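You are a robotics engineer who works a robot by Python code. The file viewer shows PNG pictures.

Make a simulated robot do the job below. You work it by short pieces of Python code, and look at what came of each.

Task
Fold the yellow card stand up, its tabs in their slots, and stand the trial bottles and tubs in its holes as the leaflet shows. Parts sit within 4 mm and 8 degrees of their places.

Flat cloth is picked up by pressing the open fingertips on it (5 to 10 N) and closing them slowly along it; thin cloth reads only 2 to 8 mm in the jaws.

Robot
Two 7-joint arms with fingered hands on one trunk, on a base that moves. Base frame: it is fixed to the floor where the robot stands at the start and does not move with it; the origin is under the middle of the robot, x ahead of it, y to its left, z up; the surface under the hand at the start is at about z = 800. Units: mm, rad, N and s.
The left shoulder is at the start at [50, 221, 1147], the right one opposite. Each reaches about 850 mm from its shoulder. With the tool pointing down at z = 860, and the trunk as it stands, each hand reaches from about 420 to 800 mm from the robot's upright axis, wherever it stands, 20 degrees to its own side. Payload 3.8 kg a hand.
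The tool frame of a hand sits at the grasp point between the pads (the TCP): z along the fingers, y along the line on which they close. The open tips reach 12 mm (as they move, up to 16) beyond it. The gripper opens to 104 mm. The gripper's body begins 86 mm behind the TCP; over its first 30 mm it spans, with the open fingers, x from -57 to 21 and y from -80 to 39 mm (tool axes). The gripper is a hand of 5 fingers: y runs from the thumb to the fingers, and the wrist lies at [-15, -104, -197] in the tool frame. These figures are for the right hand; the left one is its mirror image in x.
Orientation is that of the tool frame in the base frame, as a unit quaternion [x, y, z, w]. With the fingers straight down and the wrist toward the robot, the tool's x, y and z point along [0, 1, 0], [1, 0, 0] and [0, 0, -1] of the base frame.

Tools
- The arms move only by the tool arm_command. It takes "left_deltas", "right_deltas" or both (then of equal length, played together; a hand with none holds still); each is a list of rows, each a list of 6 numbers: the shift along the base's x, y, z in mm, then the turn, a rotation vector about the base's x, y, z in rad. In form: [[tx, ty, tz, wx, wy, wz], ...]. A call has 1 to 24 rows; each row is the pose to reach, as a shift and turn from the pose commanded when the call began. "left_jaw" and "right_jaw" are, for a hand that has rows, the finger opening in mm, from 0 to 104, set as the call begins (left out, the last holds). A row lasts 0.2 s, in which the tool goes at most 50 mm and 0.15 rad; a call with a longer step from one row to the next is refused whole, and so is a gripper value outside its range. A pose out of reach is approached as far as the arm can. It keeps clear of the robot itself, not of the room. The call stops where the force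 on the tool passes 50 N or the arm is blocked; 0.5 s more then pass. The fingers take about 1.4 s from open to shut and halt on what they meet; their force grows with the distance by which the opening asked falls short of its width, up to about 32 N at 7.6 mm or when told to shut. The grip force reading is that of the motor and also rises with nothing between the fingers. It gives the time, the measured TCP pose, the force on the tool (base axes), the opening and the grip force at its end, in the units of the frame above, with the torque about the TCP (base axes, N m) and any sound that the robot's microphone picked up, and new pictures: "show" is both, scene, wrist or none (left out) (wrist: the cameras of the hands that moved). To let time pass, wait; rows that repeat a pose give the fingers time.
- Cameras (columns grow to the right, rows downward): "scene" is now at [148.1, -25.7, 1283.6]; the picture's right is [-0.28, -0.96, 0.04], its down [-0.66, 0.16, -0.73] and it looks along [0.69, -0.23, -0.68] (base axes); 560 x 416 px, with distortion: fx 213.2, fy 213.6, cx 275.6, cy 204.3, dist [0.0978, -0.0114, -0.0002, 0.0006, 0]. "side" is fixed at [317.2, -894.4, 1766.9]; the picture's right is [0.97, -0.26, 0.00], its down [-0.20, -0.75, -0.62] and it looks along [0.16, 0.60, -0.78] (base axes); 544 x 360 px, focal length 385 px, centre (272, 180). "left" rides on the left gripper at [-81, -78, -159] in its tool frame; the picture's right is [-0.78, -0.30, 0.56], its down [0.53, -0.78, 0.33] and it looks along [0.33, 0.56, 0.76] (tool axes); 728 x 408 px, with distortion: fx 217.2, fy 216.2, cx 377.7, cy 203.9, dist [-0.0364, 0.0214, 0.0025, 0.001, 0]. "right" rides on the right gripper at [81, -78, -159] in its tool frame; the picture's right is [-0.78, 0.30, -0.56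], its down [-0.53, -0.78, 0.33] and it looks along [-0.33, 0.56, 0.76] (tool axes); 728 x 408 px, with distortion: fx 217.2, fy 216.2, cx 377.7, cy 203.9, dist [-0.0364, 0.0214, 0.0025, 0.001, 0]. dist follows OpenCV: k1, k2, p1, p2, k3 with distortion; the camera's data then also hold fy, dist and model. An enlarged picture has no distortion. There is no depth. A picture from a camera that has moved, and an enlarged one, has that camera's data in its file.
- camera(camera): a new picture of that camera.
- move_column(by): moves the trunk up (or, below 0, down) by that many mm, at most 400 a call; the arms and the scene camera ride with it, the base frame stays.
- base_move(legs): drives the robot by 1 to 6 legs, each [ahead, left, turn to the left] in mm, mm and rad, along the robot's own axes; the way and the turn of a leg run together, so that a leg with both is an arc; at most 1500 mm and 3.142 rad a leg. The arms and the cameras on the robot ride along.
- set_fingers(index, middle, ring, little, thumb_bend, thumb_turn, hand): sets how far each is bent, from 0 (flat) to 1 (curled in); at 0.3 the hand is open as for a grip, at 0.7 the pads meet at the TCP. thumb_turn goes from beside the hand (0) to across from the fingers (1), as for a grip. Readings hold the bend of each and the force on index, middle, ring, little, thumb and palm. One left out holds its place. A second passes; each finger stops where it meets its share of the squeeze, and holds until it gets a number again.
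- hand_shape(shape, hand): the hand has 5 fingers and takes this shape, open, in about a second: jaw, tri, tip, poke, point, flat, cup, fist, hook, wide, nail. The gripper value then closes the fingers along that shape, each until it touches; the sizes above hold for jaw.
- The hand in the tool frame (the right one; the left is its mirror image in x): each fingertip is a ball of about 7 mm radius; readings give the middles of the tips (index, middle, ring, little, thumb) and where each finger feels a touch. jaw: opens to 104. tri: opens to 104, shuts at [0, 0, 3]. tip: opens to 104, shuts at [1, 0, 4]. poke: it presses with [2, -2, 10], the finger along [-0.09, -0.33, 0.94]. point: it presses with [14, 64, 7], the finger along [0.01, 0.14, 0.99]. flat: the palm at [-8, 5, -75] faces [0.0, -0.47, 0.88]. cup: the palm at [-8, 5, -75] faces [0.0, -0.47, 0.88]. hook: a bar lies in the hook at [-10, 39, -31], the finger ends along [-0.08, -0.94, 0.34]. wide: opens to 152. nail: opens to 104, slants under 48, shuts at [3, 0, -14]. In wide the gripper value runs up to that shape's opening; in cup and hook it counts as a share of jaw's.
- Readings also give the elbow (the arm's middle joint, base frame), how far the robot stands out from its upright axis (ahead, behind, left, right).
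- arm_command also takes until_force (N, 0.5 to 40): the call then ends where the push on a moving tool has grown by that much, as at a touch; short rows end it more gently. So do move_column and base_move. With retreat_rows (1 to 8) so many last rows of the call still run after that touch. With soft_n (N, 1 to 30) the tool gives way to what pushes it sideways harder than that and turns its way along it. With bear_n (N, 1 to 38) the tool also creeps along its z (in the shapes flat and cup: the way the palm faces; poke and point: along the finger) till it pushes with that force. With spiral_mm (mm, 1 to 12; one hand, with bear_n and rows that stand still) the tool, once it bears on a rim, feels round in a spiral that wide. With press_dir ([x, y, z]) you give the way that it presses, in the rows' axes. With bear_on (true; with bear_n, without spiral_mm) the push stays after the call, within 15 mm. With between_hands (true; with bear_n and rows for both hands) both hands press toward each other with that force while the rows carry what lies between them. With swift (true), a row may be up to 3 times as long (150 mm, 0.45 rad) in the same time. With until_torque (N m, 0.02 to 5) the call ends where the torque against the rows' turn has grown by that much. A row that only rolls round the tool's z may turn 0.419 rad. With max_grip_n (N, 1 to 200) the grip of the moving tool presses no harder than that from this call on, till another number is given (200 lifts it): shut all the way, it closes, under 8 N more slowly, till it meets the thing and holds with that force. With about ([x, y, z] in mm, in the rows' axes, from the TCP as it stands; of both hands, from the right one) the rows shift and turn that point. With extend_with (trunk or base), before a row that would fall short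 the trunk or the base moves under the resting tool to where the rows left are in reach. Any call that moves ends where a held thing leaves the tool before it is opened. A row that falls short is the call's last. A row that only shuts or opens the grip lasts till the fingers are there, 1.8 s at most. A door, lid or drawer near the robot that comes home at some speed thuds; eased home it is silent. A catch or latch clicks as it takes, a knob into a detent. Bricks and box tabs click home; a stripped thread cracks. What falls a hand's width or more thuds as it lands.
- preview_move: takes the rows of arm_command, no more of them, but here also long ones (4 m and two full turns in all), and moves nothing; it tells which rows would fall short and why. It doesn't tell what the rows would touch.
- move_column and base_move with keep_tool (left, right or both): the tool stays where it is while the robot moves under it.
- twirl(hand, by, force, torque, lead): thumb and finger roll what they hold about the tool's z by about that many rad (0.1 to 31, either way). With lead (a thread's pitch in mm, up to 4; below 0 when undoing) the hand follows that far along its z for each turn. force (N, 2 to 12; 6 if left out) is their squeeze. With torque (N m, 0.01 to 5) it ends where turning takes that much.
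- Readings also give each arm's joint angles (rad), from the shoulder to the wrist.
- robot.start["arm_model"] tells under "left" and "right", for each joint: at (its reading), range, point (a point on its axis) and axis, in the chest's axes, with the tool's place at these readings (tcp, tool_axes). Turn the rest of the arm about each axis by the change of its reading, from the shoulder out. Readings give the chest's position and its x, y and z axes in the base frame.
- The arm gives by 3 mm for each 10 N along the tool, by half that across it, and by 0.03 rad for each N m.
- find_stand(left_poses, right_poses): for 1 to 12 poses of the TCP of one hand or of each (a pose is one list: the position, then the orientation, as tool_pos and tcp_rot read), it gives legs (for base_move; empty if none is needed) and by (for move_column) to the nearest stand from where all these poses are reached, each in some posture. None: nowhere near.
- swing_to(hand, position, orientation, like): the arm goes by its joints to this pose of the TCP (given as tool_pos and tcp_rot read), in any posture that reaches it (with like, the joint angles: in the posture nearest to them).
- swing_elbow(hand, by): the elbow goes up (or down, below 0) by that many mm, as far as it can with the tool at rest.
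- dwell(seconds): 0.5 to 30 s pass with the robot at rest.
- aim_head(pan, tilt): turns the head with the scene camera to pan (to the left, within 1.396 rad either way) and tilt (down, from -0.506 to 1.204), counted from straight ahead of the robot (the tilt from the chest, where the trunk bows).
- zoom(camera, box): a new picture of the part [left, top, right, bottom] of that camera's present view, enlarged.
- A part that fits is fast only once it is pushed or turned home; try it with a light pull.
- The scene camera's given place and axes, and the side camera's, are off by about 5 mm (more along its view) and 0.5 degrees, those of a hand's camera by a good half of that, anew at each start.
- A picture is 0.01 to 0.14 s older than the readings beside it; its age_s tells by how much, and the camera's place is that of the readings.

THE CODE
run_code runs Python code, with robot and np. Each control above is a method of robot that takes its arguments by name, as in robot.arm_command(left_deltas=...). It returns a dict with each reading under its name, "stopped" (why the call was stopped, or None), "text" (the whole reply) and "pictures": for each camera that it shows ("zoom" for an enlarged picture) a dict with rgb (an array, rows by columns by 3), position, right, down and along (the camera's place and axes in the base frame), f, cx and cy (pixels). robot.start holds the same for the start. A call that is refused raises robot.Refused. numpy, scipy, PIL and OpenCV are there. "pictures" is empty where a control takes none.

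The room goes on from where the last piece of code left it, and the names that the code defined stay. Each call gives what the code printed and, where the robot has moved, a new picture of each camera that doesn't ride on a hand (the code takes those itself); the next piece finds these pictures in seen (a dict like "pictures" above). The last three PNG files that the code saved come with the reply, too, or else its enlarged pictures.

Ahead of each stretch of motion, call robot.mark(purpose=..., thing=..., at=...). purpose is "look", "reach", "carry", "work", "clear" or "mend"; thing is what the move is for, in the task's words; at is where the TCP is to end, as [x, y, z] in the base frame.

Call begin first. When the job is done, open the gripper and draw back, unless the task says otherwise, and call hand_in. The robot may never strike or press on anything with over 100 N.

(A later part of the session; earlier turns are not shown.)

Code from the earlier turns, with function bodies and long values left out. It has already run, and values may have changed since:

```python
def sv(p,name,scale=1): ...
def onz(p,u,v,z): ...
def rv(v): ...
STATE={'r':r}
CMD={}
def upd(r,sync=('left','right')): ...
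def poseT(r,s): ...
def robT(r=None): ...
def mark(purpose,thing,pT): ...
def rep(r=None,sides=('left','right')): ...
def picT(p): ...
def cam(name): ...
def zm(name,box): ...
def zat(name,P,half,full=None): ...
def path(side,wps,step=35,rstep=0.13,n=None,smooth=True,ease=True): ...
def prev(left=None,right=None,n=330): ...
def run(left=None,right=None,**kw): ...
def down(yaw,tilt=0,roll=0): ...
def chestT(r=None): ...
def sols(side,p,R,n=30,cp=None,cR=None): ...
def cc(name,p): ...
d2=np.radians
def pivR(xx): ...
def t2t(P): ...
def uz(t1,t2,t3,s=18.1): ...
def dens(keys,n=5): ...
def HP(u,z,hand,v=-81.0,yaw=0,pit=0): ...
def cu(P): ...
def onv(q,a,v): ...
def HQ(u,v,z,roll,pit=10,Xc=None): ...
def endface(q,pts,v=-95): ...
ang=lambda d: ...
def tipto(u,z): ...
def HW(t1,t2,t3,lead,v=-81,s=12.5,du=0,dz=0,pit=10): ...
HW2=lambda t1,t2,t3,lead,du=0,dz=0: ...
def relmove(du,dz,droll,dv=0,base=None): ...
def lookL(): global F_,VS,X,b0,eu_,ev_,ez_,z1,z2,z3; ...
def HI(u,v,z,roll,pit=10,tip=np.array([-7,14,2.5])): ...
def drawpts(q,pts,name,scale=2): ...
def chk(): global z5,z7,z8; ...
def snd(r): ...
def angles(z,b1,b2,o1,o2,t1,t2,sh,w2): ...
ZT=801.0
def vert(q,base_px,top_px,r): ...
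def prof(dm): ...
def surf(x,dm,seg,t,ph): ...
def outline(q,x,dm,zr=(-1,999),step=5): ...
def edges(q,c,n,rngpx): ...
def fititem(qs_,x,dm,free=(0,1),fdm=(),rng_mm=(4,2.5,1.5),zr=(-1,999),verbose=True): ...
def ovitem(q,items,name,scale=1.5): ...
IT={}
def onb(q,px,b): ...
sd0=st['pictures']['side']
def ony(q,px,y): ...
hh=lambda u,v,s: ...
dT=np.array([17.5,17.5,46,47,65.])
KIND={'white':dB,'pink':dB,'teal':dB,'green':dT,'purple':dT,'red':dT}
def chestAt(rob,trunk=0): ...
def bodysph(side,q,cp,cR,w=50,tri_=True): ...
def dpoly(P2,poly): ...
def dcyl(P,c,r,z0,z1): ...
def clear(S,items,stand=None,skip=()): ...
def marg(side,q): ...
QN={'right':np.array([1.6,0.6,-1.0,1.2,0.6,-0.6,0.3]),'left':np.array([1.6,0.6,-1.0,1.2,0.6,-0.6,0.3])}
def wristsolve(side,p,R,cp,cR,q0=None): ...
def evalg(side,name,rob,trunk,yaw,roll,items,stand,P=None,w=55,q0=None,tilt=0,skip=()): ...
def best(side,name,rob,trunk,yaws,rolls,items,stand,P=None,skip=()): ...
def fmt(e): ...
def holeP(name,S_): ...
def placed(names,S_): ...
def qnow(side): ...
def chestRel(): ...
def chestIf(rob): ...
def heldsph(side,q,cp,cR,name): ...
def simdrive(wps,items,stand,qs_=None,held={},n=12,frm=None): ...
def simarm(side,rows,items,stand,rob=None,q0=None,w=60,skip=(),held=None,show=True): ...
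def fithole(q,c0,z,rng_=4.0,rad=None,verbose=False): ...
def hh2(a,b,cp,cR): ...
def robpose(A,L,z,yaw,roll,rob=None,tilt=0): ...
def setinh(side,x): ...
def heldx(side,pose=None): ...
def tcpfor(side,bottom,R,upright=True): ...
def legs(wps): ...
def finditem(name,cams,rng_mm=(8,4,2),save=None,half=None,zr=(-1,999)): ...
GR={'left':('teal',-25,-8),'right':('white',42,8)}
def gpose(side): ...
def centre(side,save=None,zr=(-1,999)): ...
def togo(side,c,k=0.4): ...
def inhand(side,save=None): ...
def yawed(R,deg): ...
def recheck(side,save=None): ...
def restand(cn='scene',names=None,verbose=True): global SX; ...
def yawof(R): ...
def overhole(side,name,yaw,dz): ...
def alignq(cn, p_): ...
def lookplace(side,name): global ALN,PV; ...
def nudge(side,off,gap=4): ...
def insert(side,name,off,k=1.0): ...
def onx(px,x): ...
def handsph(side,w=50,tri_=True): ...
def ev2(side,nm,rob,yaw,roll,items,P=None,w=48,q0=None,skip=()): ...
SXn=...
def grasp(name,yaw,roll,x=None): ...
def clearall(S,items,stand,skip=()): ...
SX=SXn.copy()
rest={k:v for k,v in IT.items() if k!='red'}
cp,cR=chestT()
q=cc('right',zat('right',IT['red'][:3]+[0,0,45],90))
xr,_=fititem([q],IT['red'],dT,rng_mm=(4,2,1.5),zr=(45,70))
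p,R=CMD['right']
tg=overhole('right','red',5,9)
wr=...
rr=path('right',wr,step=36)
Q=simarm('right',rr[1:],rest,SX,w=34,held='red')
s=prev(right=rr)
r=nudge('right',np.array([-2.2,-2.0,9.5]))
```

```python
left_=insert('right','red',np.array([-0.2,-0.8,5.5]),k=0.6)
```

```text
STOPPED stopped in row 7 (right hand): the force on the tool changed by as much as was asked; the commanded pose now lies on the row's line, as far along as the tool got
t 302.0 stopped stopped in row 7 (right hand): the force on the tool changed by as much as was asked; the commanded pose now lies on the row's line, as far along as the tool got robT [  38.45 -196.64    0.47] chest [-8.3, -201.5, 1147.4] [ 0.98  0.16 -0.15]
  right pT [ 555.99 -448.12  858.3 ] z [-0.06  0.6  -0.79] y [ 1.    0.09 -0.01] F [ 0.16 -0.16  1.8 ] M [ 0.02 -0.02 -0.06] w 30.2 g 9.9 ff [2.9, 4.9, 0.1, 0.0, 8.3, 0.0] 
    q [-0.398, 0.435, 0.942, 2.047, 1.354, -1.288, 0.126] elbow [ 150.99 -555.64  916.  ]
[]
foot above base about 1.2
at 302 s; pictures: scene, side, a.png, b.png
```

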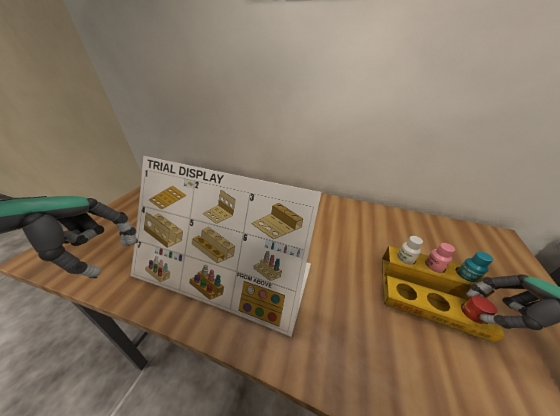

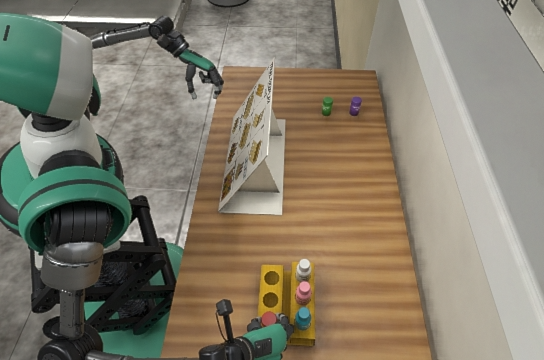

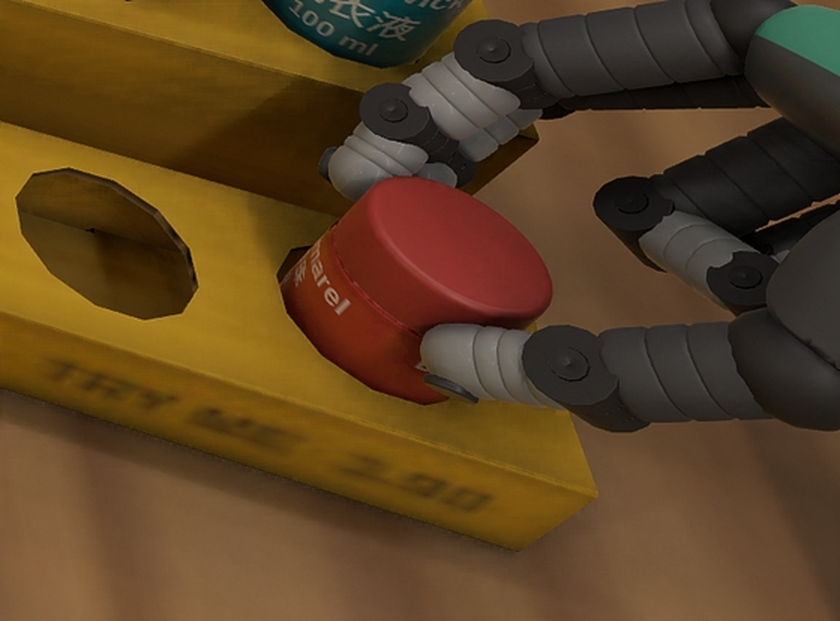

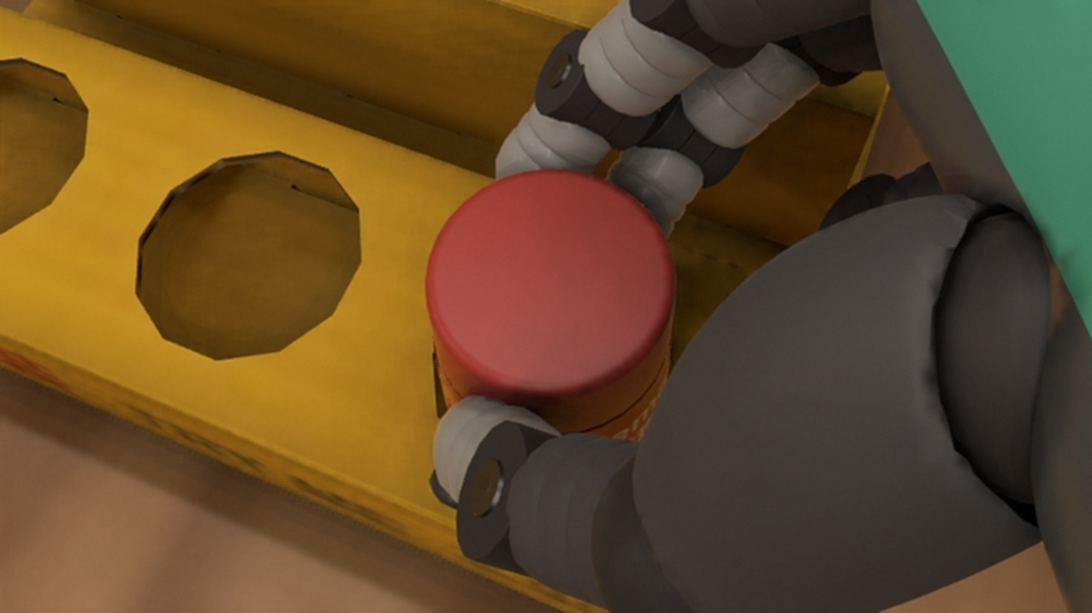

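```python
p,R=CMD['right']; TR=robpose(430,-225,995,0,18); mark('clear','red tub',TR[0])
r=run(right=[(p,R)],right_jaw=44); print(r['right_width'],r['right_finger forces'],r['right_contact_force']); snd(r)
IT['red']=np.r_[holeP('red',SX),0,0]
rr=path('right',[(p-22*R[:,2]+[0,0,12],R),(p+[-25,-10,75],R),TR],step=36); simarm('right',rr[1:],IT,SX,w=44); s=prev(right=rr); print(s)
if s=='ok' and r['right_width']>39:
    r=run(right=rr); rep(r,('right',)); snd(r)
    sv(zat('scene',np.r_[SX[:2],850],60),'a.png',1.5); sv(zat('side',np.r_[SX[:2],850],62),'b.png',1.5)
for rob in ((70,600,-25),(70,640,-30),(60,680,-35),(80,660,-20),(70,720,-30),(70,560,-22)):
    rb=(rob[0],rob[1],d2(rob[2])); print(rob)
    print('   R green ',fmt(best('right','green',rb,0,(-75,-55,-35,-15),(10,20),IT,None)))
    print('   L purple',fmt(best('left','purple',rb,0,(-30,-15,0),(-15,-28),IT,None)))
    print('   L green ',fmt(best('left','green',rb,0,(-45,-30,-15),(-10,-25),IT,None)))
```

```text
43.7 [0.0, 1.1, 0.1, 0.1, 0.1, 0.0] [-1.0, 0.1, 0.1]
[]
right 12 rows; worst (26, 'red', 6, 'row', 0) min joint margin 0.08 q end [-0.17  1.55  0.45  2.39  1.34 -1.04  1.  ] elbow [ 347. -621. 1141.]
ok
t 306.8 stopped None robT [  38.42 -196.55    0.47] chest [-9.8, -200.2, 1149.4] [ 0.98  0.16 -0.15]
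  right pT [ 523.83 -197.39  994.7 ] z [-0.15  0.27 -0.95] y [ 0.89  0.45 -0.01] F [-0.53  0.35 -0.3 ] M [ 0.03 -0.01  0.  ] w 44.2 g 0.0 ff [0.1, 0.0, 0.0, 0.1, 0.1, 0.0] 
    q [-0.098, 1.599, 0.365, 2.384, 1.351, -1.005, 1.019] elbow [ 344.91 -617.22 1153.4 ]
[]
(70, 600, -25)
   R green  yaw -55 roll 10 c 41 leaflet41 m 0.16 d 612 el [ 302.  351. 1059.]
   L purple yaw 0 roll -28 c 32 green28 m 0.49 d 615 el [ 465.  667. 1052.]
   L green  yaw -45 roll -10 c 41 table6 m 0.70 d 581 el [ 481.  720. 1050.]
(70, 640, -30)
   R green  yaw -55 roll 20 c 34 leaflet42 m 0.21 d 606 el [ 271.  359. 1044.]
   L purple yaw 0 roll -28 c 32 green28 m 0.45 d 617 el [ 472.  676. 1056.]
   L green  yaw -45 roll -10 c 41 table6 m 0.72 d 584 el [ 491.  728. 1051.]
(60, 680, -35)
   R green  none
   L purple none
   L green  yaw -45 roll -10 c 41 table6 m 0.70 d 596 el [ 487.  725. 1057.]
(80, 660, -20)
   R green  yaw -55 roll 10 c 37 leaflet41 m 0.48 d 582 el [ 304.  344. 1025.]
   L purple none
   L green  yaw -30 roll -10 c 36 purple8 m 0.26 d 616 el [ 441.  694. 1072.]
(70, 720, -30)
   R green  yaw -55 roll 20 c 40 table6 m 0.27 d 615 el [ 271.  418. 1060.]
   L purple none
   L green  yaw -15 roll -25 c 30 purple8 m 0.45 d 603 el [ 457.  742. 1039.]
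(70, 560, -22)
   R green  yaw -75 roll 20 c 40 table6 m 0.12 d 603 el [ 305.  336. 1033.]
   L purple yaw 0 roll -28 c 32 green28 m 0.56 d 607 el [ 462.  665. 1041.]
   L green  yaw -45 roll -10 c 41 table6 m 0.75 d 571 el [ 475.  716. 1048.]
at 307 s; pictures: scene, side, a.png, b.png
```

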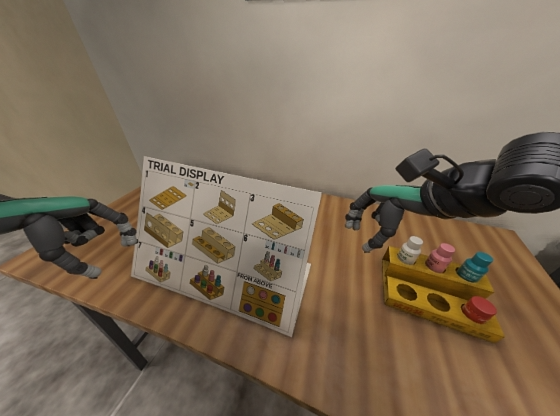

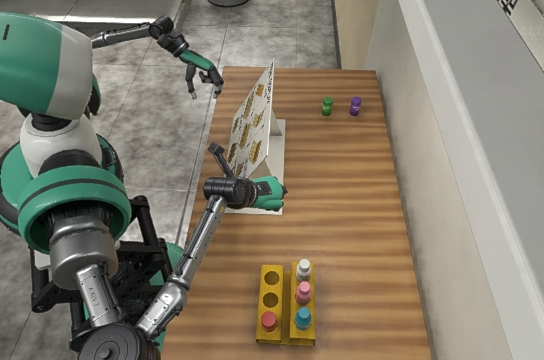

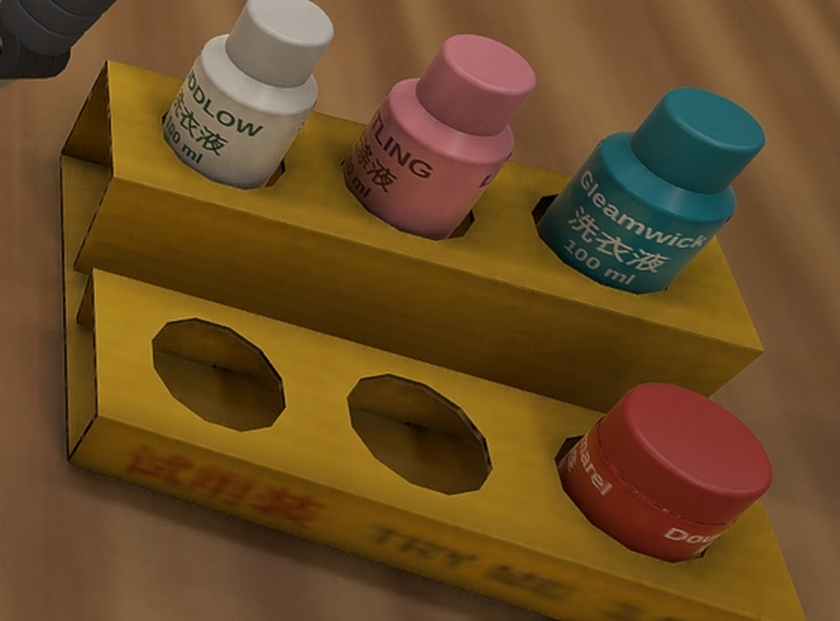

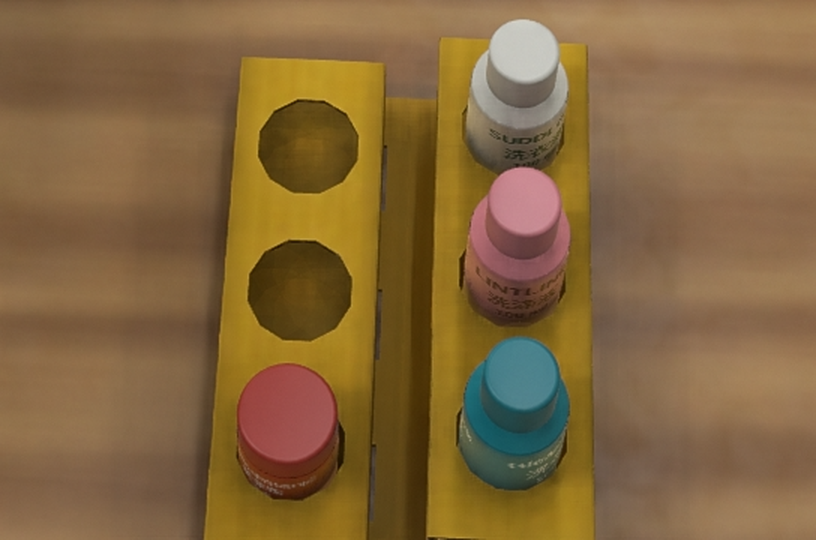

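```python
for rob in ((45,700,-5),(45,740,-12),(40,700,-15),(50,760,-20),(45,670,-5)):
    rb=(rob[0],rob[1],d2(rob[2]))
    for yaw in (-65,-50,-35): print(rob,'R green',ev2('right','green',rb,yaw,15,IT,w=58,q0=QN['right']))
for rob in ((45,440,-28),(50,400,-25),(40,420,-35)):
    rb=(rob[0],rob[1],d2(rob[2]))
    for yaw,roll in ((-15,-22),(0,-22),(15,-22),(0,-30)): print(rob,'L purple',ev2('left','purple',rb,yaw,roll,{k:v for k,v in IT.items() if k!='green'},w=58,q0=QN['left']))
done4={k:IT[k] for k in ('white','pink','teal','red')}
for Sp in ((-40,-400,0),):
    for yaw,roll in ((-15,-22),(-5,-22),(5,-22),(15,-22),(5,-30)):
        cp,cR=chestAt(Sp); P=holeP('purple',SX)+[0,0,56]; q_,ok=wristsolve('left',P,down(yaw,0,roll),cp,cR,qnow('left')); S=bodysph('left',q_,cp,cR,42)
        print('put purple',yaw,roll,ok,'m %.2f'%marg('left',q_),'leaflet',clear(S[25:],{},None),'stand',clear(S,{},SX)[::2],'items',clear(S[:25],{**done4,**placed(['green'],SX)},None)[:2])
```

```text
(45, 700, -5) R green yaw -65 roll 15 c 40 table6 m 0.59 d 558 el [ 302.  354. 1003.]
(45, 700, -5) R green yaw -50 roll 15 c 20 leaflet41 m 0.75 d 548 el [ 287.  324. 1010.]
(45, 700, -5) R green yaw -35 roll 15 c -5 leaflet42 m 0.92 d 548 el [ 279.  302. 1022.]
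(45, 740, -12) R green yaw -65 roll 15 c 40 table6 m 0.67 d 590 el [ 293.  403. 1027.]
(45, 740, -12) R green yaw -50 roll 15 c 38 leaflet42 m 0.78 d 582 el [ 279.  376. 1027.]
(45, 740, -12) R green yaw -35 roll 15 c 10 leaflet42 m 0.85 d 584 el [ 273.  358. 1037.]
(40, 700, -15) R green yaw -65 roll 15 c 40 table6 m 0.50 d 601 el [ 294.  395. 1038.]
(40, 700, -15) R green yaw -50 roll 15 c 35 leaflet42 m 0.62 d 591 el [ 280.  365. 1033.]
(40, 700, -15) R green yaw -35 roll 15 c 6 leaflet42 m 0.69 d 591 el [ 273.  345. 1039.]
(50, 760, -20) R green yaw -65 roll 15 c 40 table6 m 0.38 d 619 el [ 296.  459. 1072.]
(50, 760, -20) R green yaw -50 roll 15 c 40 table6 m 0.52 d 612 el [ 281.  427. 1059.]
(50, 760, -20) R green yaw -35 roll 15 c 22 leaflet43 m 0.49 d 615 el [ 279.  416. 1066.]
(45, 670, -5) R green yaw -65 roll 15 c 38 leaflet40 m 0.56 d 556 el [306. 337. 999.]
(45, 670, -5) R green yaw -50 roll 15 c 13 leaflet41 m 0.71 d 544 el [ 292.  305. 1005.]
(45, 670, -5) R green yaw -35 roll 15 c -10 leaflet42 m 0.88 d 543 el [ 283.  282. 1017.]
(45, 440, -28) L purple yaw -15 roll -22 c 39 table6 m 0.86 d 585 el [ 467.  640. 1043.]
(45, 440, -28) L purple yaw 0 roll -22 c 39 table6 m 1.02 d 566 el [ 460.  645. 1026.]
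(45, 440, -28) L purple yaw 15 roll -22 c 39 table6 m 0.93 d 558 el [ 454.  630. 1011.]
(45, 440, -28) L purple yaw 0 roll -30 c 39 table6 m 1.05 d 563 el [ 454.  661. 1019.]
(50, 400, -25) L purple yaw -15 roll -22 c 39 table6 m 0.89 d 582 el [ 460.  628. 1043.]
(50, 400, -25) L purple yaw 0 roll -22 c 39 table6 m 1.05 d 562 el [ 452.  634. 1027.]
(50, 400, -25) L purple yaw 15 roll -22 c 39 table6 m 0.94 d 552 el [ 447.  621. 1011.]
(50, 400, -25) L purple yaw 0 roll -30 c 39 table6 m 1.07 d 560 el [ 446.  648. 1021.]
(40, 420, -35) L purple yaw -15 roll -22 c 39 table6 m 1.05 d 563 el [ 473.  650. 1046.]
(40, 420, -35) L purple yaw 0 roll -22 c 39 table6 m 1.10 d 542 el [ 467.  654. 1032.]
(40, 420, -35) L purple yaw 15 roll -22 c 39 table6 m 0.93 d 532 el [ 462.  641. 1015.]
(40, 420, -35) L purple yaw 0 roll -30 c 39 table6 m 1.20 d 541 el [ 460.  669. 1031.]
put purple -15 -22 True m 0.94 leaflet (np.float64(45.45125295740971), 'leaflet', 19) stand (np.float64(5.0376561816706555), 7) items (np.float64(7.777632151278922), 'white')
put purple -5 -22 True m 0.87 leaflet (np.float64(46.59129981488684), 'table', 2) stand (np.float64(5.928620353347185), 7) items (np.float64(11.236155023796513), 'white')
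put purple 5 -22 True m 0.81 leaflet (np.float64(46.59129981488684), 'table', 2) stand (np.float64(7.934309570829335), 7) items (np.float64(12.632528707572476), 'white')
put purple 15 -22 True m 0.76 leaflet (np.float64(46.591299814886725), 'table', 2) stand (np.float64(11.00040340375136), 1) items (np.float64(15.941397847447547), 'white')
put purple 5 -30 True m 0.80 leaflet (np.float64(46.835931293983776), 'table', 2) stand (np.float64(7.531532767949564), 7) items (np.float64(14.282842929163138), 'white')
at 307 s; pictures: none, as the robot has not moved
```

```python
L2b=(25,420,d2(-28))
for wp in ([(-85,-90,d2(10)),(-70,230,d2(-10)),L2b],[(-95,-120,d2(10)),(-75,230,d2(-10)),L2b]):
    print(simdrive(wp,IT,SX,n=20))
```

```text
{'left': (43, 'leaflet', 1, array([-16.91, 353.57,  -0.37])), 'right': (61, 'leaflet', 0, array([  31.17, -191.9 ,    0.46])), 'bar': 74, 'base': 61}
{'left': (44, 'leaflet', 1, array([-12.97, 363.52,  -0.39])), 'right': (62, 'leaflet', 0, array([  38.42, -196.55,    0.47])), 'bar': 74, 'base': 61}
at 307 s; pictures: none, as the robot has not moved
```

```python
L2b=(25,435,d2(-28)); wp=[(-90,-100,d2(10)),(-75,290,d2(-13)),L2b]; o=simdrive(wp,IT,SX,n=20); print(o)
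if o['left'][0]>45 and o['right'][0]>45:
    mark('reach','purple tub',np.r_[IT['purple'][:2],ZT+55])
    r=upd(robot.base_move(legs=legs(wp))); rep(r); snd(r)
    fp=finditem('purple',('scene',),save={'scene':'a.png'}); fg=finditem('green',('scene','left'),save={'left':'b.png'})
```

```text
{'left': (63, 'leaflet', 1, array([-10.64, 392.11,  -0.41])), 'right': (62, 'leaflet', 0, array([  30.98, -192.46,    0.46])), 'bar': 74, 'base': 55}
t 312.5 stopped None robT [ 28.58 427.56  -0.5 ] chest [163.2, 388.0, 1149.2] [ 0.68 -0.72 -0.14]
  left pT [ 500.4   411.26 1004.2 ] z [-0.31 -0.28 -0.91] y [ 0.66 -0.75  0.  ] F [ 0.66 -0.1   0.3 ] M [-0.   -0.02  0.01] w 47.8 g 0.2 ff [0.1, 0.0, 0.1, 0.1, 0.0, 0.1] 
    q [0.295, 1.335, 0.052, 2.213, 1.663, -1.126, 0.433] elbow [ 347.22  828.02 1082.6 ]
  right pT [298.33  28.69 994.2 ] z [ 0.15  0.28 -0.95] y [ 0.88 -0.48 -0.  ] F [0.22 0.28 0.1 ] M [-0.02  0.02 -0.01] w 44.2 g 0.0 ff [0.1, 0.1, 0.0, 0.1, 0.0, 0.0] 
    q [-0.096, 1.587, 0.367, 2.386, 1.346, -1.011, 1.014] elbow [-148.24  -64.78 1150.6 ]
[]
purple scene fit [827.3 358.  801. ] tilt deg [0. 0.] dims [18.1 17.8 46.  47.  65. ] n 55 med|r| 0.11
green scene fit [724.6 352.3 801. ] tilt deg [0. 0.] dims [18.1 17.8 46.  47.  65. ] n 73 med|r| 0.19
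green left fit [726.5 350.2 801. ] tilt deg [0. 0.] dims [18.1 17.8 46.  47.  65. ] n 16 med|r| 0.59
at 313 s; pictures: scene, side, a.png, b.png
```

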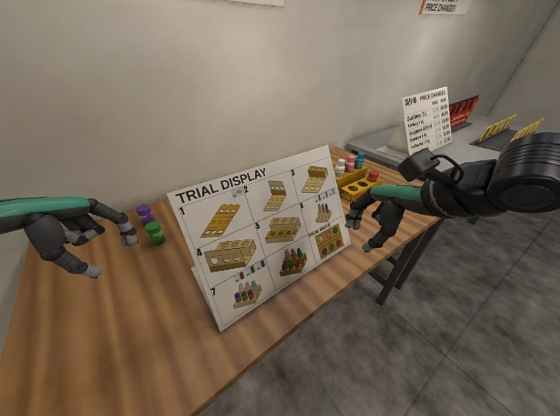

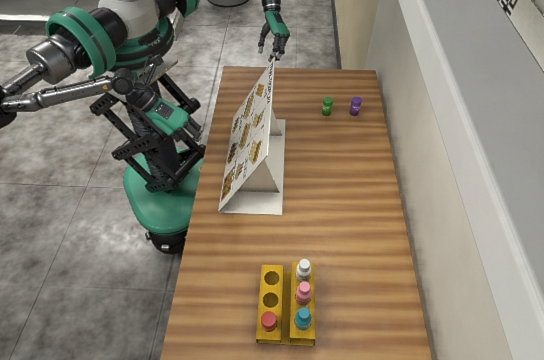

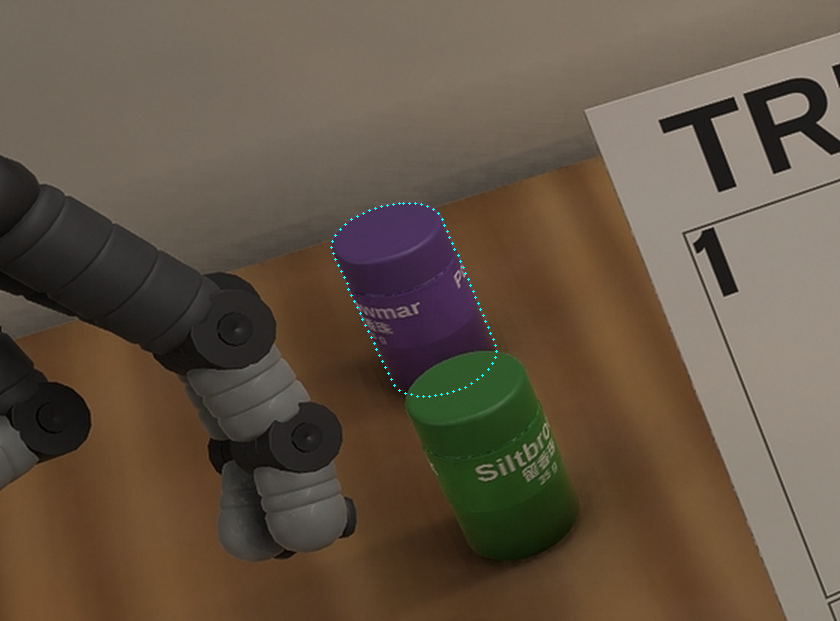

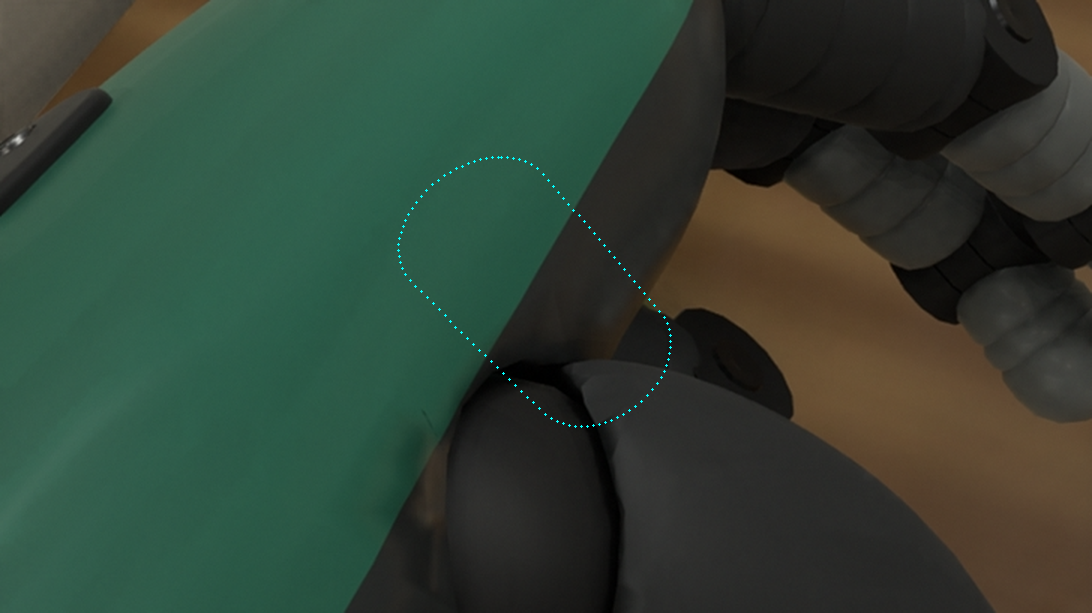

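```python
IT['purple'][:2]=[828,358.5]; IT['green'][:2]=[725,353]
GR['left']=('purple',-8,-22); Gp,Rp=gpose('left')
wl=[(np.array([690,425,965.]),down(-25,0,-23)),(Gp-45*Rp[:,2]+[-14,6,14],Rp),(Gp-38*Rp[:,2],Rp)]
rl=path('left',wl,step=36); Q=simarm('left',rl+[(Gp,Rp)],IT,SX,w=60,skip=('purple',)); Q=simarm('left',rl,IT,SX,w=60); s=prev(left=rl); print(s)
if s=='ok':
    r=run(left=rl,left_jaw=60); rep(r,('left',)); snd(r); cl_=centre('left','a.png')
```

```text
left 12 rows; worst (34, 'green', 28, 'row', 11) min joint margin 0.38 q end [ 1.15  0.57 -0.65  0.87  0.89 -0.92  0.52] elbow [ 444.  612. 1026.]
left 11 rows; worst (25, 'purple', 27, 'row', 10) min joint margin 0.38 q end [ 1.17  0.62 -0.63  0.94  0.91 -1.    0.52] elbow [ 447.  624. 1036.]
ok
t 315.2 stopped None robT [ 28.51 427.43  -0.5 ] chest [163.6, 388.1, 1148.6] [ 0.68 -0.72 -0.15]
  left pT [830.   375.46 896.1 ] z [-0.05 -0.37 -0.93] y [ 0.99 -0.14 -0.  ] F [ 0.25 -0.13  0.2 ] M [-0.02 -0.01 -0.03] w 58.3 g 0.1 ff [0.0, 0.0, 0.1, 0.0, 0.0, 0.0] 
    q [1.155, 0.607, -0.578, 0.949, 0.88, -1.025, 0.503] elbow [ 445.42  624.82 1031.6 ]
[]
left purple fit [832.4 356.8 801. ] tilt deg [0. 0.] dims [18.1 17.8 46.  47.  65. ] n 105 med|r| 0.12
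   tips centre (y,x,z) [-5.7 17.1 91.9] track [0.3 1.6 2.9] w 58.3
at 315 s; pictures: scene, side, a.png
```

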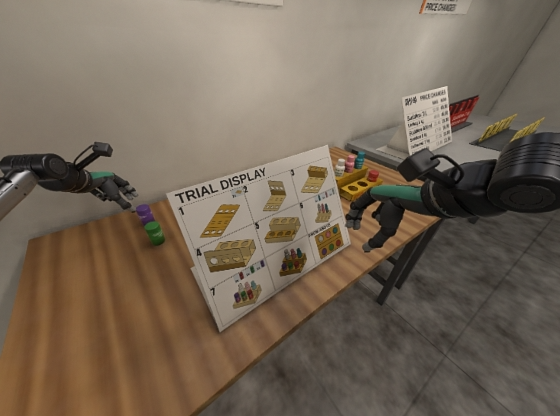

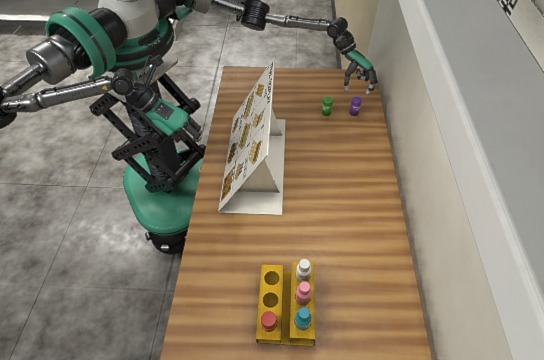

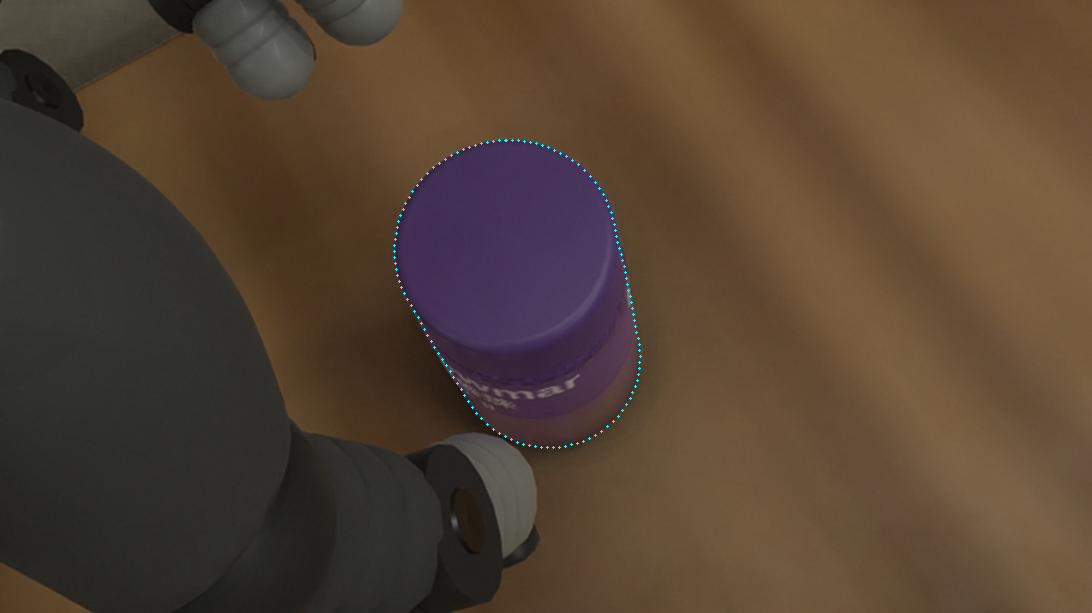

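```python
def togo(side,c,k=0.4):
    name,yaw,roll=GR[side]; H=KIND[name][4]; des=rv([0,0,d2(yaw)])@[-0.5,0,H-(11.5 if H>100 else 10.5)]
    p,R=CMD[side]; return (p+des-c+k*(poseT(STATE['r'],side)[0]-p),R)
rl=path('left',[togo('left',cl_)],n=3); s=prev(left=rl); print(s)
if s=='ok':
    r=run(left=rl,left_jaw=55); print(r['stopped'],r['left_finger forces'],r['left_contact_force']); cl_=centre('left','a.png')
```

```text
ok
None [0.1, 0.1, 0.0, 0.0, 0.0, 0.0] [0.1, 0.0, -0.3]
left purple fit [830.8 356.9 801. ] tilt deg [0. 0.] dims [18.1 17.8 46.  47.  65. ] n 106 med|r| 0.13
   tips centre (y,x,z) [ 1.1 -0.8 53.7] track [-0.1  0.3  0.9] w 54.2
at 316 s; pictures: scene, side, a.png
```

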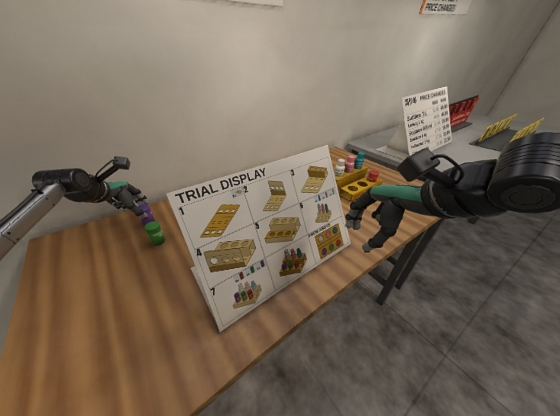

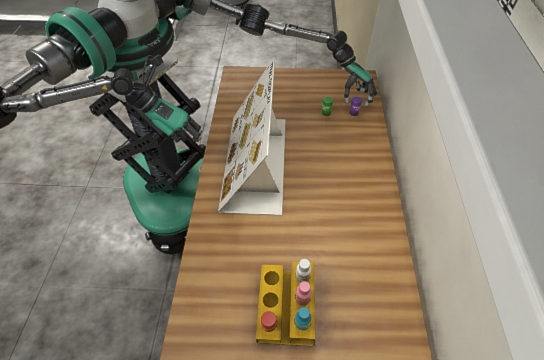

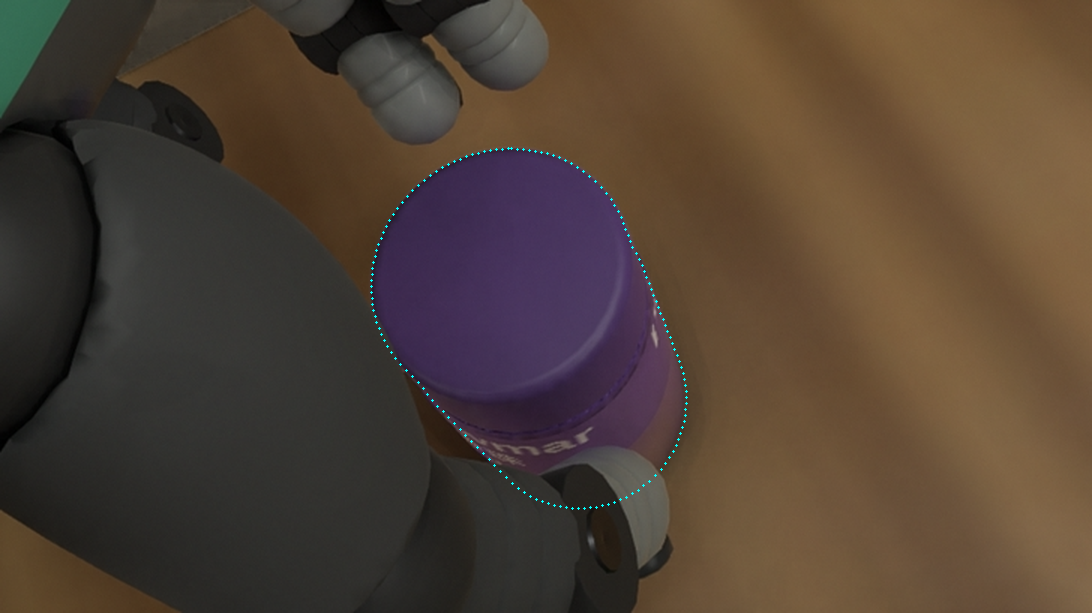

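```python
r=run(left=[CMD['left']],left_jaw=22,max_grip_n=10); rep(r,('left',)); snd(r)
def inhand_up(side,save=None):
    name=GR[side][0]; q=cc(side,zat(side,IT[name][:3]+[0,0,45],90)); x,_=fititem([q],IT[name],KIND[name],rng_mm=(4,2,1.5),zr=(40,70)); setinh(side,x)
    if save: ovitem(q,[(x,KIND[name])],save)
    return x
xl=inhand_up('left','a.png')
rest={k:v for k,v in IT.items() if k!='purple'}; hd=np.degrees(robT()[2])
p,R=CMD['left']; CL=(robpose(430,225,965,0,0)[0],yawed(R,hd-15-yawof(R)))
rl=path('left',[(p+[-2,6,24],R),(p+[-50,50,80],yawed(R,-6)),CL],step=36); Q=simarm('left',rl[1:],rest,SX,w=34,held='purple'); s=prev(left=rl); print(s)
L2a=(40,735,d2(-8))
for wp in ([L2a],[(0,590,d2(-16)),L2a]): print(simdrive(wp,rest,SX,qs_={'left':Q[-1],'right':qnow('right')},held={'left':'purple'},n=20))
if s=='ok' and 26<r['left_width']<36:
    mark('carry','purple tub',holeP('purple',SX)+[0,0,57])
    r=run(left=rl); rep(r,('left',)); snd(r)
```

```text
t 317.7 stopped None robT [ 28.51 427.43  -0.5 ] chest [163.7, 388.2, 1148.6] [ 0.68 -0.72 -0.15]
  left pT [832.52 357.35 857.9 ] z [-0.05 -0.37 -0.93] y [ 0.99 -0.14 -0.  ] F [ 0.6   0.41 -0.1 ] M [-0.01 -0.03 -0.03] w 31.7 g 7.0 ff [2.4, 3.6, 0.1, 0.1, 6.1, 0.0] 
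    q [1.155, 0.529, -0.593, 0.827, 0.848, -0.932, 0.483] elbow [ 443.08  599.98 1024.1 ]
[]
fit [834.4 356.3 801. ] tilt deg [0. 0.] dims [18.1 17.8 46.  47.  65. ] n 65 med|r| 0.09
left 10 rows; worst (45, 'green', 50, 'row', 3) min joint margin 0.27 q end [-0.01  1.46  0.2   2.24  1.57 -0.94  0.49] elbow [ 336.  839. 1111.]
ok
{'left': (69, 'leaflet', 0, array([ 28.51, 427.43,  -0.5 ])), 'right': (29, 'leaflet', 7, array([ 47.72, 653.96,  -0.23])), 'bar': 71, 'base': 4}
{'left': (69, 'leaflet', 0, array([ 28.51, 427.43,  -0.5 ])), 'right': (48, 'leaflet', 7, array([ 21.47, 657.98,  -0.21])), 'bar': 83, 'base': 40}
  off left [-1.5  3.7 -1.6] 0.005053903799945968
t 320.5 stopped None robT [ 28.51 427.43  -0.5 ] chest [163.6, 388.6, 1148.9] [ 0.68 -0.72 -0.14]
  left pT [512.26 423.   963.4 ] z [-0.25 -0.27 -0.93] y [ 0.73 -0.69  0.  ] F [0.51 0.06 0.8 ] M [ 0.03 -0.02  0.02] w 29.4 g 7.4 ff [3.4, 4.9, 0.0, 0.0, 8.4, 0.0] 
    q [0.04, 1.319, 0.192, 2.251, 1.496, -1.054, 0.485] elbow [ 330.88  836.91 1074.3 ]
[]
at 321 s; pictures: scene, side, a.png
```

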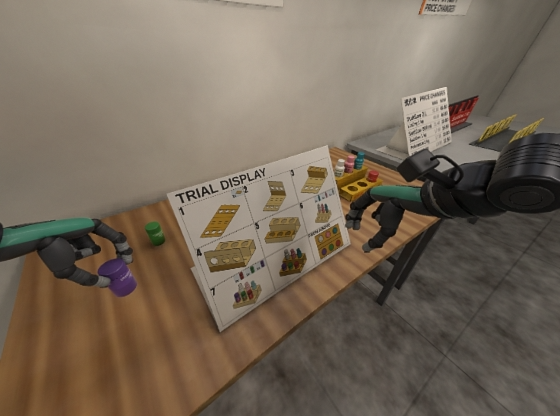

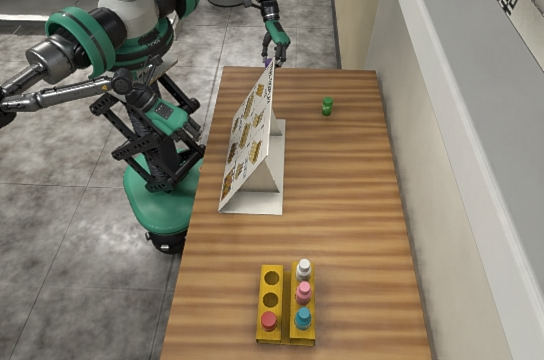

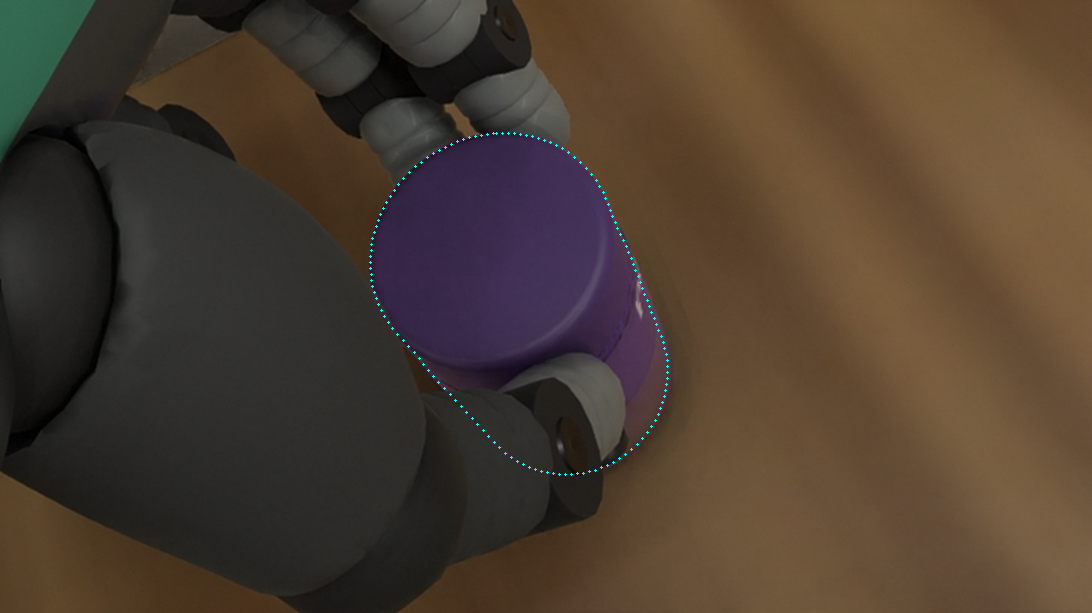

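```python
q=cc('side',picT(sd0) if 0 else cam('side'))
for px in ((178,38),(190,5),(228,7),(338,62),(68,35)): print(px,onz(q,*px,0).round())
print(STATE['r']['stands out'])
xl=recheck('left','a.png')
sv(zm('side',[120,0,400,120]),'b.png',2)
```

```text
(178, 38) [-355. 2148.    0.]
(190, 5) [-357. 2706.    0.]
(228, 7) [  -1. 2688.    0.]
(338, 62) [ 963. 1875.    0.]
(68, 35) [-1290.  2144.     0.]
[495.0, 357.0, 581.0, 580.0]
left purple model [513.6 421.1 906.5] fit [511.  422.7 906.5] tilt deg [-0.5  0.6] dims [18.1 17.8 46.  47.  65. ] n 96 med|r| 0.10
at 321 s; pictures: a.png, b.png
```

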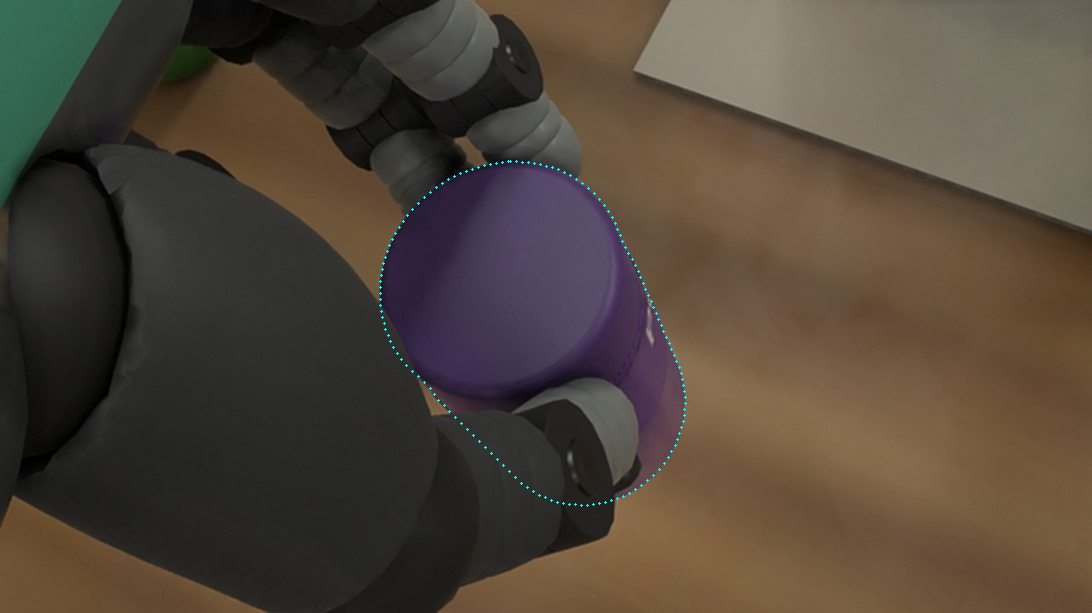

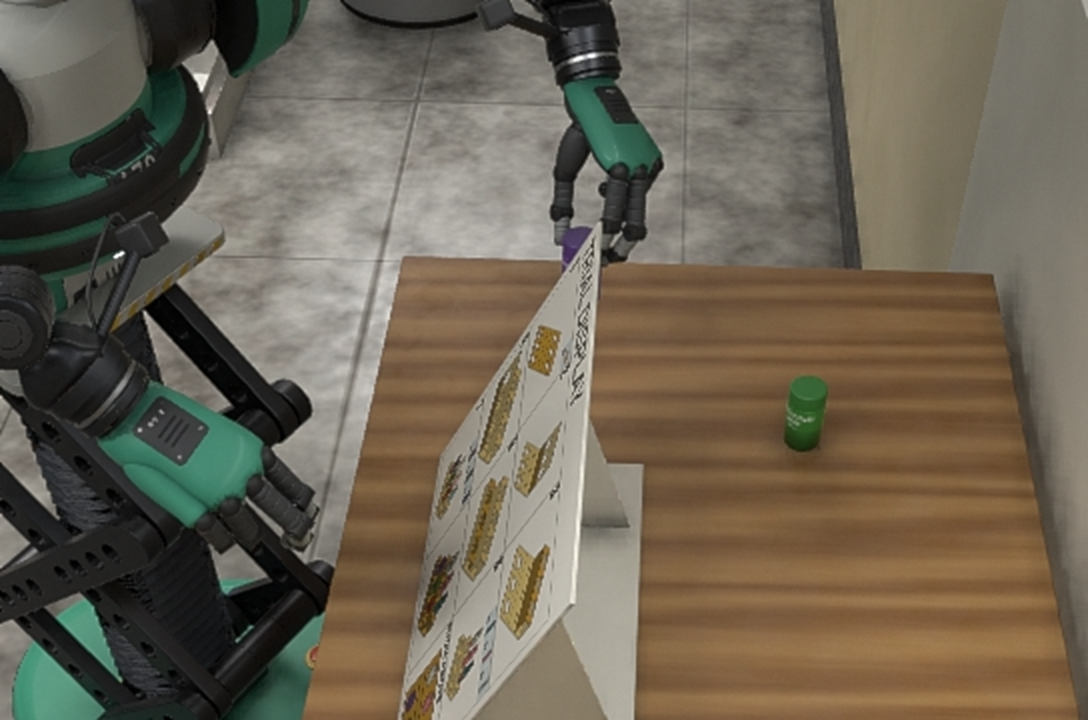

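```python
def rel2world(side,rob):
    a,b,hd=robT(); p,R=CMD[side]; Rz=rv([0,0,rob[2]-hd]); return np.array([rob[0],rob[1],0])+Rz@(p-[a,b,0]),Rz@R
sav=dict(CMD)
for L2a in ((40,735,d2(-8)),(45,770,d2(-8)),(45,760,d2(0))):
    for yaw in (-62,-72):
        CMD.update(sav); CMD['right']=rel2world('right',L2a)
        Gp,Rp=grasp('green',yaw,15)
        wr=[(np.array([600,470,960.]),down(-42,0,16)),(Gp-45*Rp[:,2]+[-8,12,10],Rp),(Gp-38*Rp[:,2],Rp),(Gp,Rp)]
        rr=path('right',wr,step=36); print(np.round(L2a,2),yaw,end=' '); Q=simarm('right',rr,rest,SX,rob=L2a,w=58,skip=('green','table'))
        cp,cR=chestIf(L2a); print('     ',[round(clear(bodysph('right',q_,cp,cR)[23:],{},None)[0]) for q_ in Q])
CMD.update(sav)
```

```text
[ 40.   735.    -0.14] -62   ik miss row 8 11
  ik miss row 9 48
  ik miss row 10 95
right 11 rows; worst (23, 'leaflet', 43, 'row', 10) min joint margin 0.00 q end [-1.15  2.57  0.84  1.03  1.32 -0.88  1.87] elbow [ 289.  332. 1194.]
      [104, 93, 90, 93, 100, 96, 87, 83, 67, 41, 23]
[ 40.   735.    -0.14] -72   ik miss row 7 8
  ik miss row 8 35
  ik miss row 9 81
  ik miss row 10 124
right 11 rows; worst (31, 'leaflet', 43, 'row', 10) min joint margin 0.00 q end [-1.15  2.57  0.87  1.    1.31 -1.01  2.01] elbow [ 289.  333. 1195.]
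      [104, 94, 90, 93, 100, 98, 89, 81, 72, 48, 31]
[ 45.   770.    -0.14] -62   ik miss row 9 25
  ik miss row 10 76
right 11 rows; worst (33, 'leaflet', 43, 'row', 10) min joint margin 0.00 q end [-1.15  2.57  0.78  1.    1.38 -0.81  1.8 ] elbow [ 293.  366. 1192.]
      [123, 110, 102, 99, 98, 91, 83, 83, 79, 52, 33]
[ 45.   770.    -0.14] -72   ik miss row 8 15
  ik miss row 9 58
  ik miss row 10 104
right 11 rows; worst (39, 'leaflet', 43, 'row', 10) min joint margin 0.00 q end [-1.15  2.57  0.82  0.96  1.36 -0.95  1.95] elbow [ 293.  367. 1193.]
      [123, 110, 102, 99, 99, 93, 87, 86, 82, 58, 39]
[ 45. 760.   0.] -62 right 12 rows; worst (43, 'table', 6, 'row', 11) min joint margin 0.06 q end [-1.09  2.47  0.62  1.2   1.32 -0.8   1.94] elbow [ 330.  369. 1199.]
      [146, 136, 125, 114, 105, 96, 84, 77, 81, 79, 59, 45]
[ 45. 760.   0.] -72 right 12 rows; worst (43, 'table', 6, 'row', 11) min joint margin 0.02 q end [-1.13  2.53  0.66  1.14  1.35 -0.93  2.06] elbow [ 340.  383. 1193.]
      [146, 136, 125, 114, 105, 97, 87, 81, 84, 93, 76, 45]
at 321 s; pictures: none, as the robot has not moved
```

```python
L2a=(45,750,d2(-3)); wp=[(-8,600,d2(-15)),L2a]; o=simdrive(wp,rest,SX,held={'left':'purple'},n=20); print(o)
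if o['right'][0]>40 and o['base']>25:
    mark('reach','green tub',np.r_[IT['green'][:2],ZT+55])
    r=upd(robot.base_move(legs=legs(wp))); rep(r); snd(r)
    fg=finditem('green',('scene','right'),save={'scene':'a.png'})
    for yaw in (-62,-70):
        Gp,Rp=grasp('green',yaw,15)
        wr=[(np.array([600,470,960.]),down(-42,0,16)),(Gp-45*Rp[:,2]+[-8,12,10],Rp),(Gp-38*Rp[:,2],Rp),(Gp,Rp)]
        rr=path('right',wr,step=36); print(yaw,prev(right=rr,n=600))
        for m,q_,e in sols('right',Gp,Rp,n=14): print('    ',round(m,2),q_,e.round(),round(clear(bodysph('right',q_,*chestT())[23:],{},None)[0]))
```

```text
{'left': (72, 'leaflet', 0, array([ 28.51, 427.43,  -0.5 ])), 'right': (49, 'leaflet', 7, array([ 15.17, 653.94,  -0.18])), 'bar': 83, 'base': 42}
t 323.5 stopped None robT [ 43.9  755.44  -0.05] chest [282.9, 696.3, 1148.3] [ 0.93 -0.35 -0.14]
  left pT [481.85 957.99 965.3 ] z [-0.12 -0.35 -0.93] y [ 0.95 -0.31 -0.  ] F [ 0.69 -0.51 -0.3 ] M [ 0.06  0.04 -0.02] w 29.9 g 6.7 ff [2.3, 3.9, 0.0, 0.0, 6.0, 0.0] 
    q [0.044, 1.321, 0.187, 2.25, 1.501, -1.054, 0.483] elbow [ 141.19 1257.27 1071.8 ]
  right pT [461.07 512.25 993.9 ] z [ 0.01  0.32 -0.95] y [ 1.   -0.05 -0.  ] F [-0.83 -0.37 -0.2 ] M [ 0.   -0.01  0.03] w 44.2 g 0.0 ff [0.0, 0.0, 0.1, 0.1, 0.0, 0.0] 
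    q [-0.098, 1.587, 0.365, 2.386, 1.346, -1.009, 1.014] elbow [  97.14  236.91 1150.4 ]
[]
green scene fit [724.7 352.2 801. ] tilt deg [0. 0.] dims [18.1 17.8 46.  47.  65. ] n 37 med|r| 0.24
green right fit [726.1 351.2 801. ] tilt deg [0. 0.] dims [18.1 17.8 46.  47.  65. ] n 13 med|r| 0.08
-62 ok
     0.81 [ 1.64  0.75 -1.75  1.13  0.93 -1.09  1.76] [ 306.  338. 1119.] 42
     0.69 [ 1.12  0.62 -0.78  1.13  0.38 -1.32  1.43] [ 293.  364. 1018.] 45
     0.21 [ 1.05 -0.2   0.61  1.13 -0.77 -1.17  0.68] [326. 556. 982.] 45
     0.19 [ 0.95  0.02  0.25  1.13  2.67  1.29 -2.28] [311. 503. 960.] 45
     0.02 [ 2.03 -0.19  2.55  1.13  0.4   0.32 -2.23] [ 367.  551. 1209.] 45
-70 right hand would fall short: row 12 (row 12: joint 1, 2 at its end (1 is at the shoulder); short by 12.0 mm and 0.0 rad; another posture of the arm reaches the last pose; with extend_with the robot looks for a place from which the rows are in reach)
right fingertips at the last pose, as now bent (base frame): [[809.0, 86.0, 857.0], [792.0, 85.0, 853.0], [760.0, 120.0, 907.0], [747.0, 121.0, 910.0], [798.0, 145.0, 856.0]]
     0.57 [ 1.77  0.67 -1.99  1.08  1.06 -1.1   1.93] [ 321.  356. 1142.] 45
     0.47 [ 0.97  0.07  0.13  1.09 -0.48 -1.36  1.08] [314. 493. 965.] 45
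     0.21 [ 0.97  0.06  0.14  1.08  2.65  1.35 -2.07] [314. 494. 965.] 45
     0.19 [ 1.07 -0.21  0.6   1.08  2.24  1.19 -2.28] [330. 559. 988.] 45
at 323 s; pictures: scene, side, a.png
```

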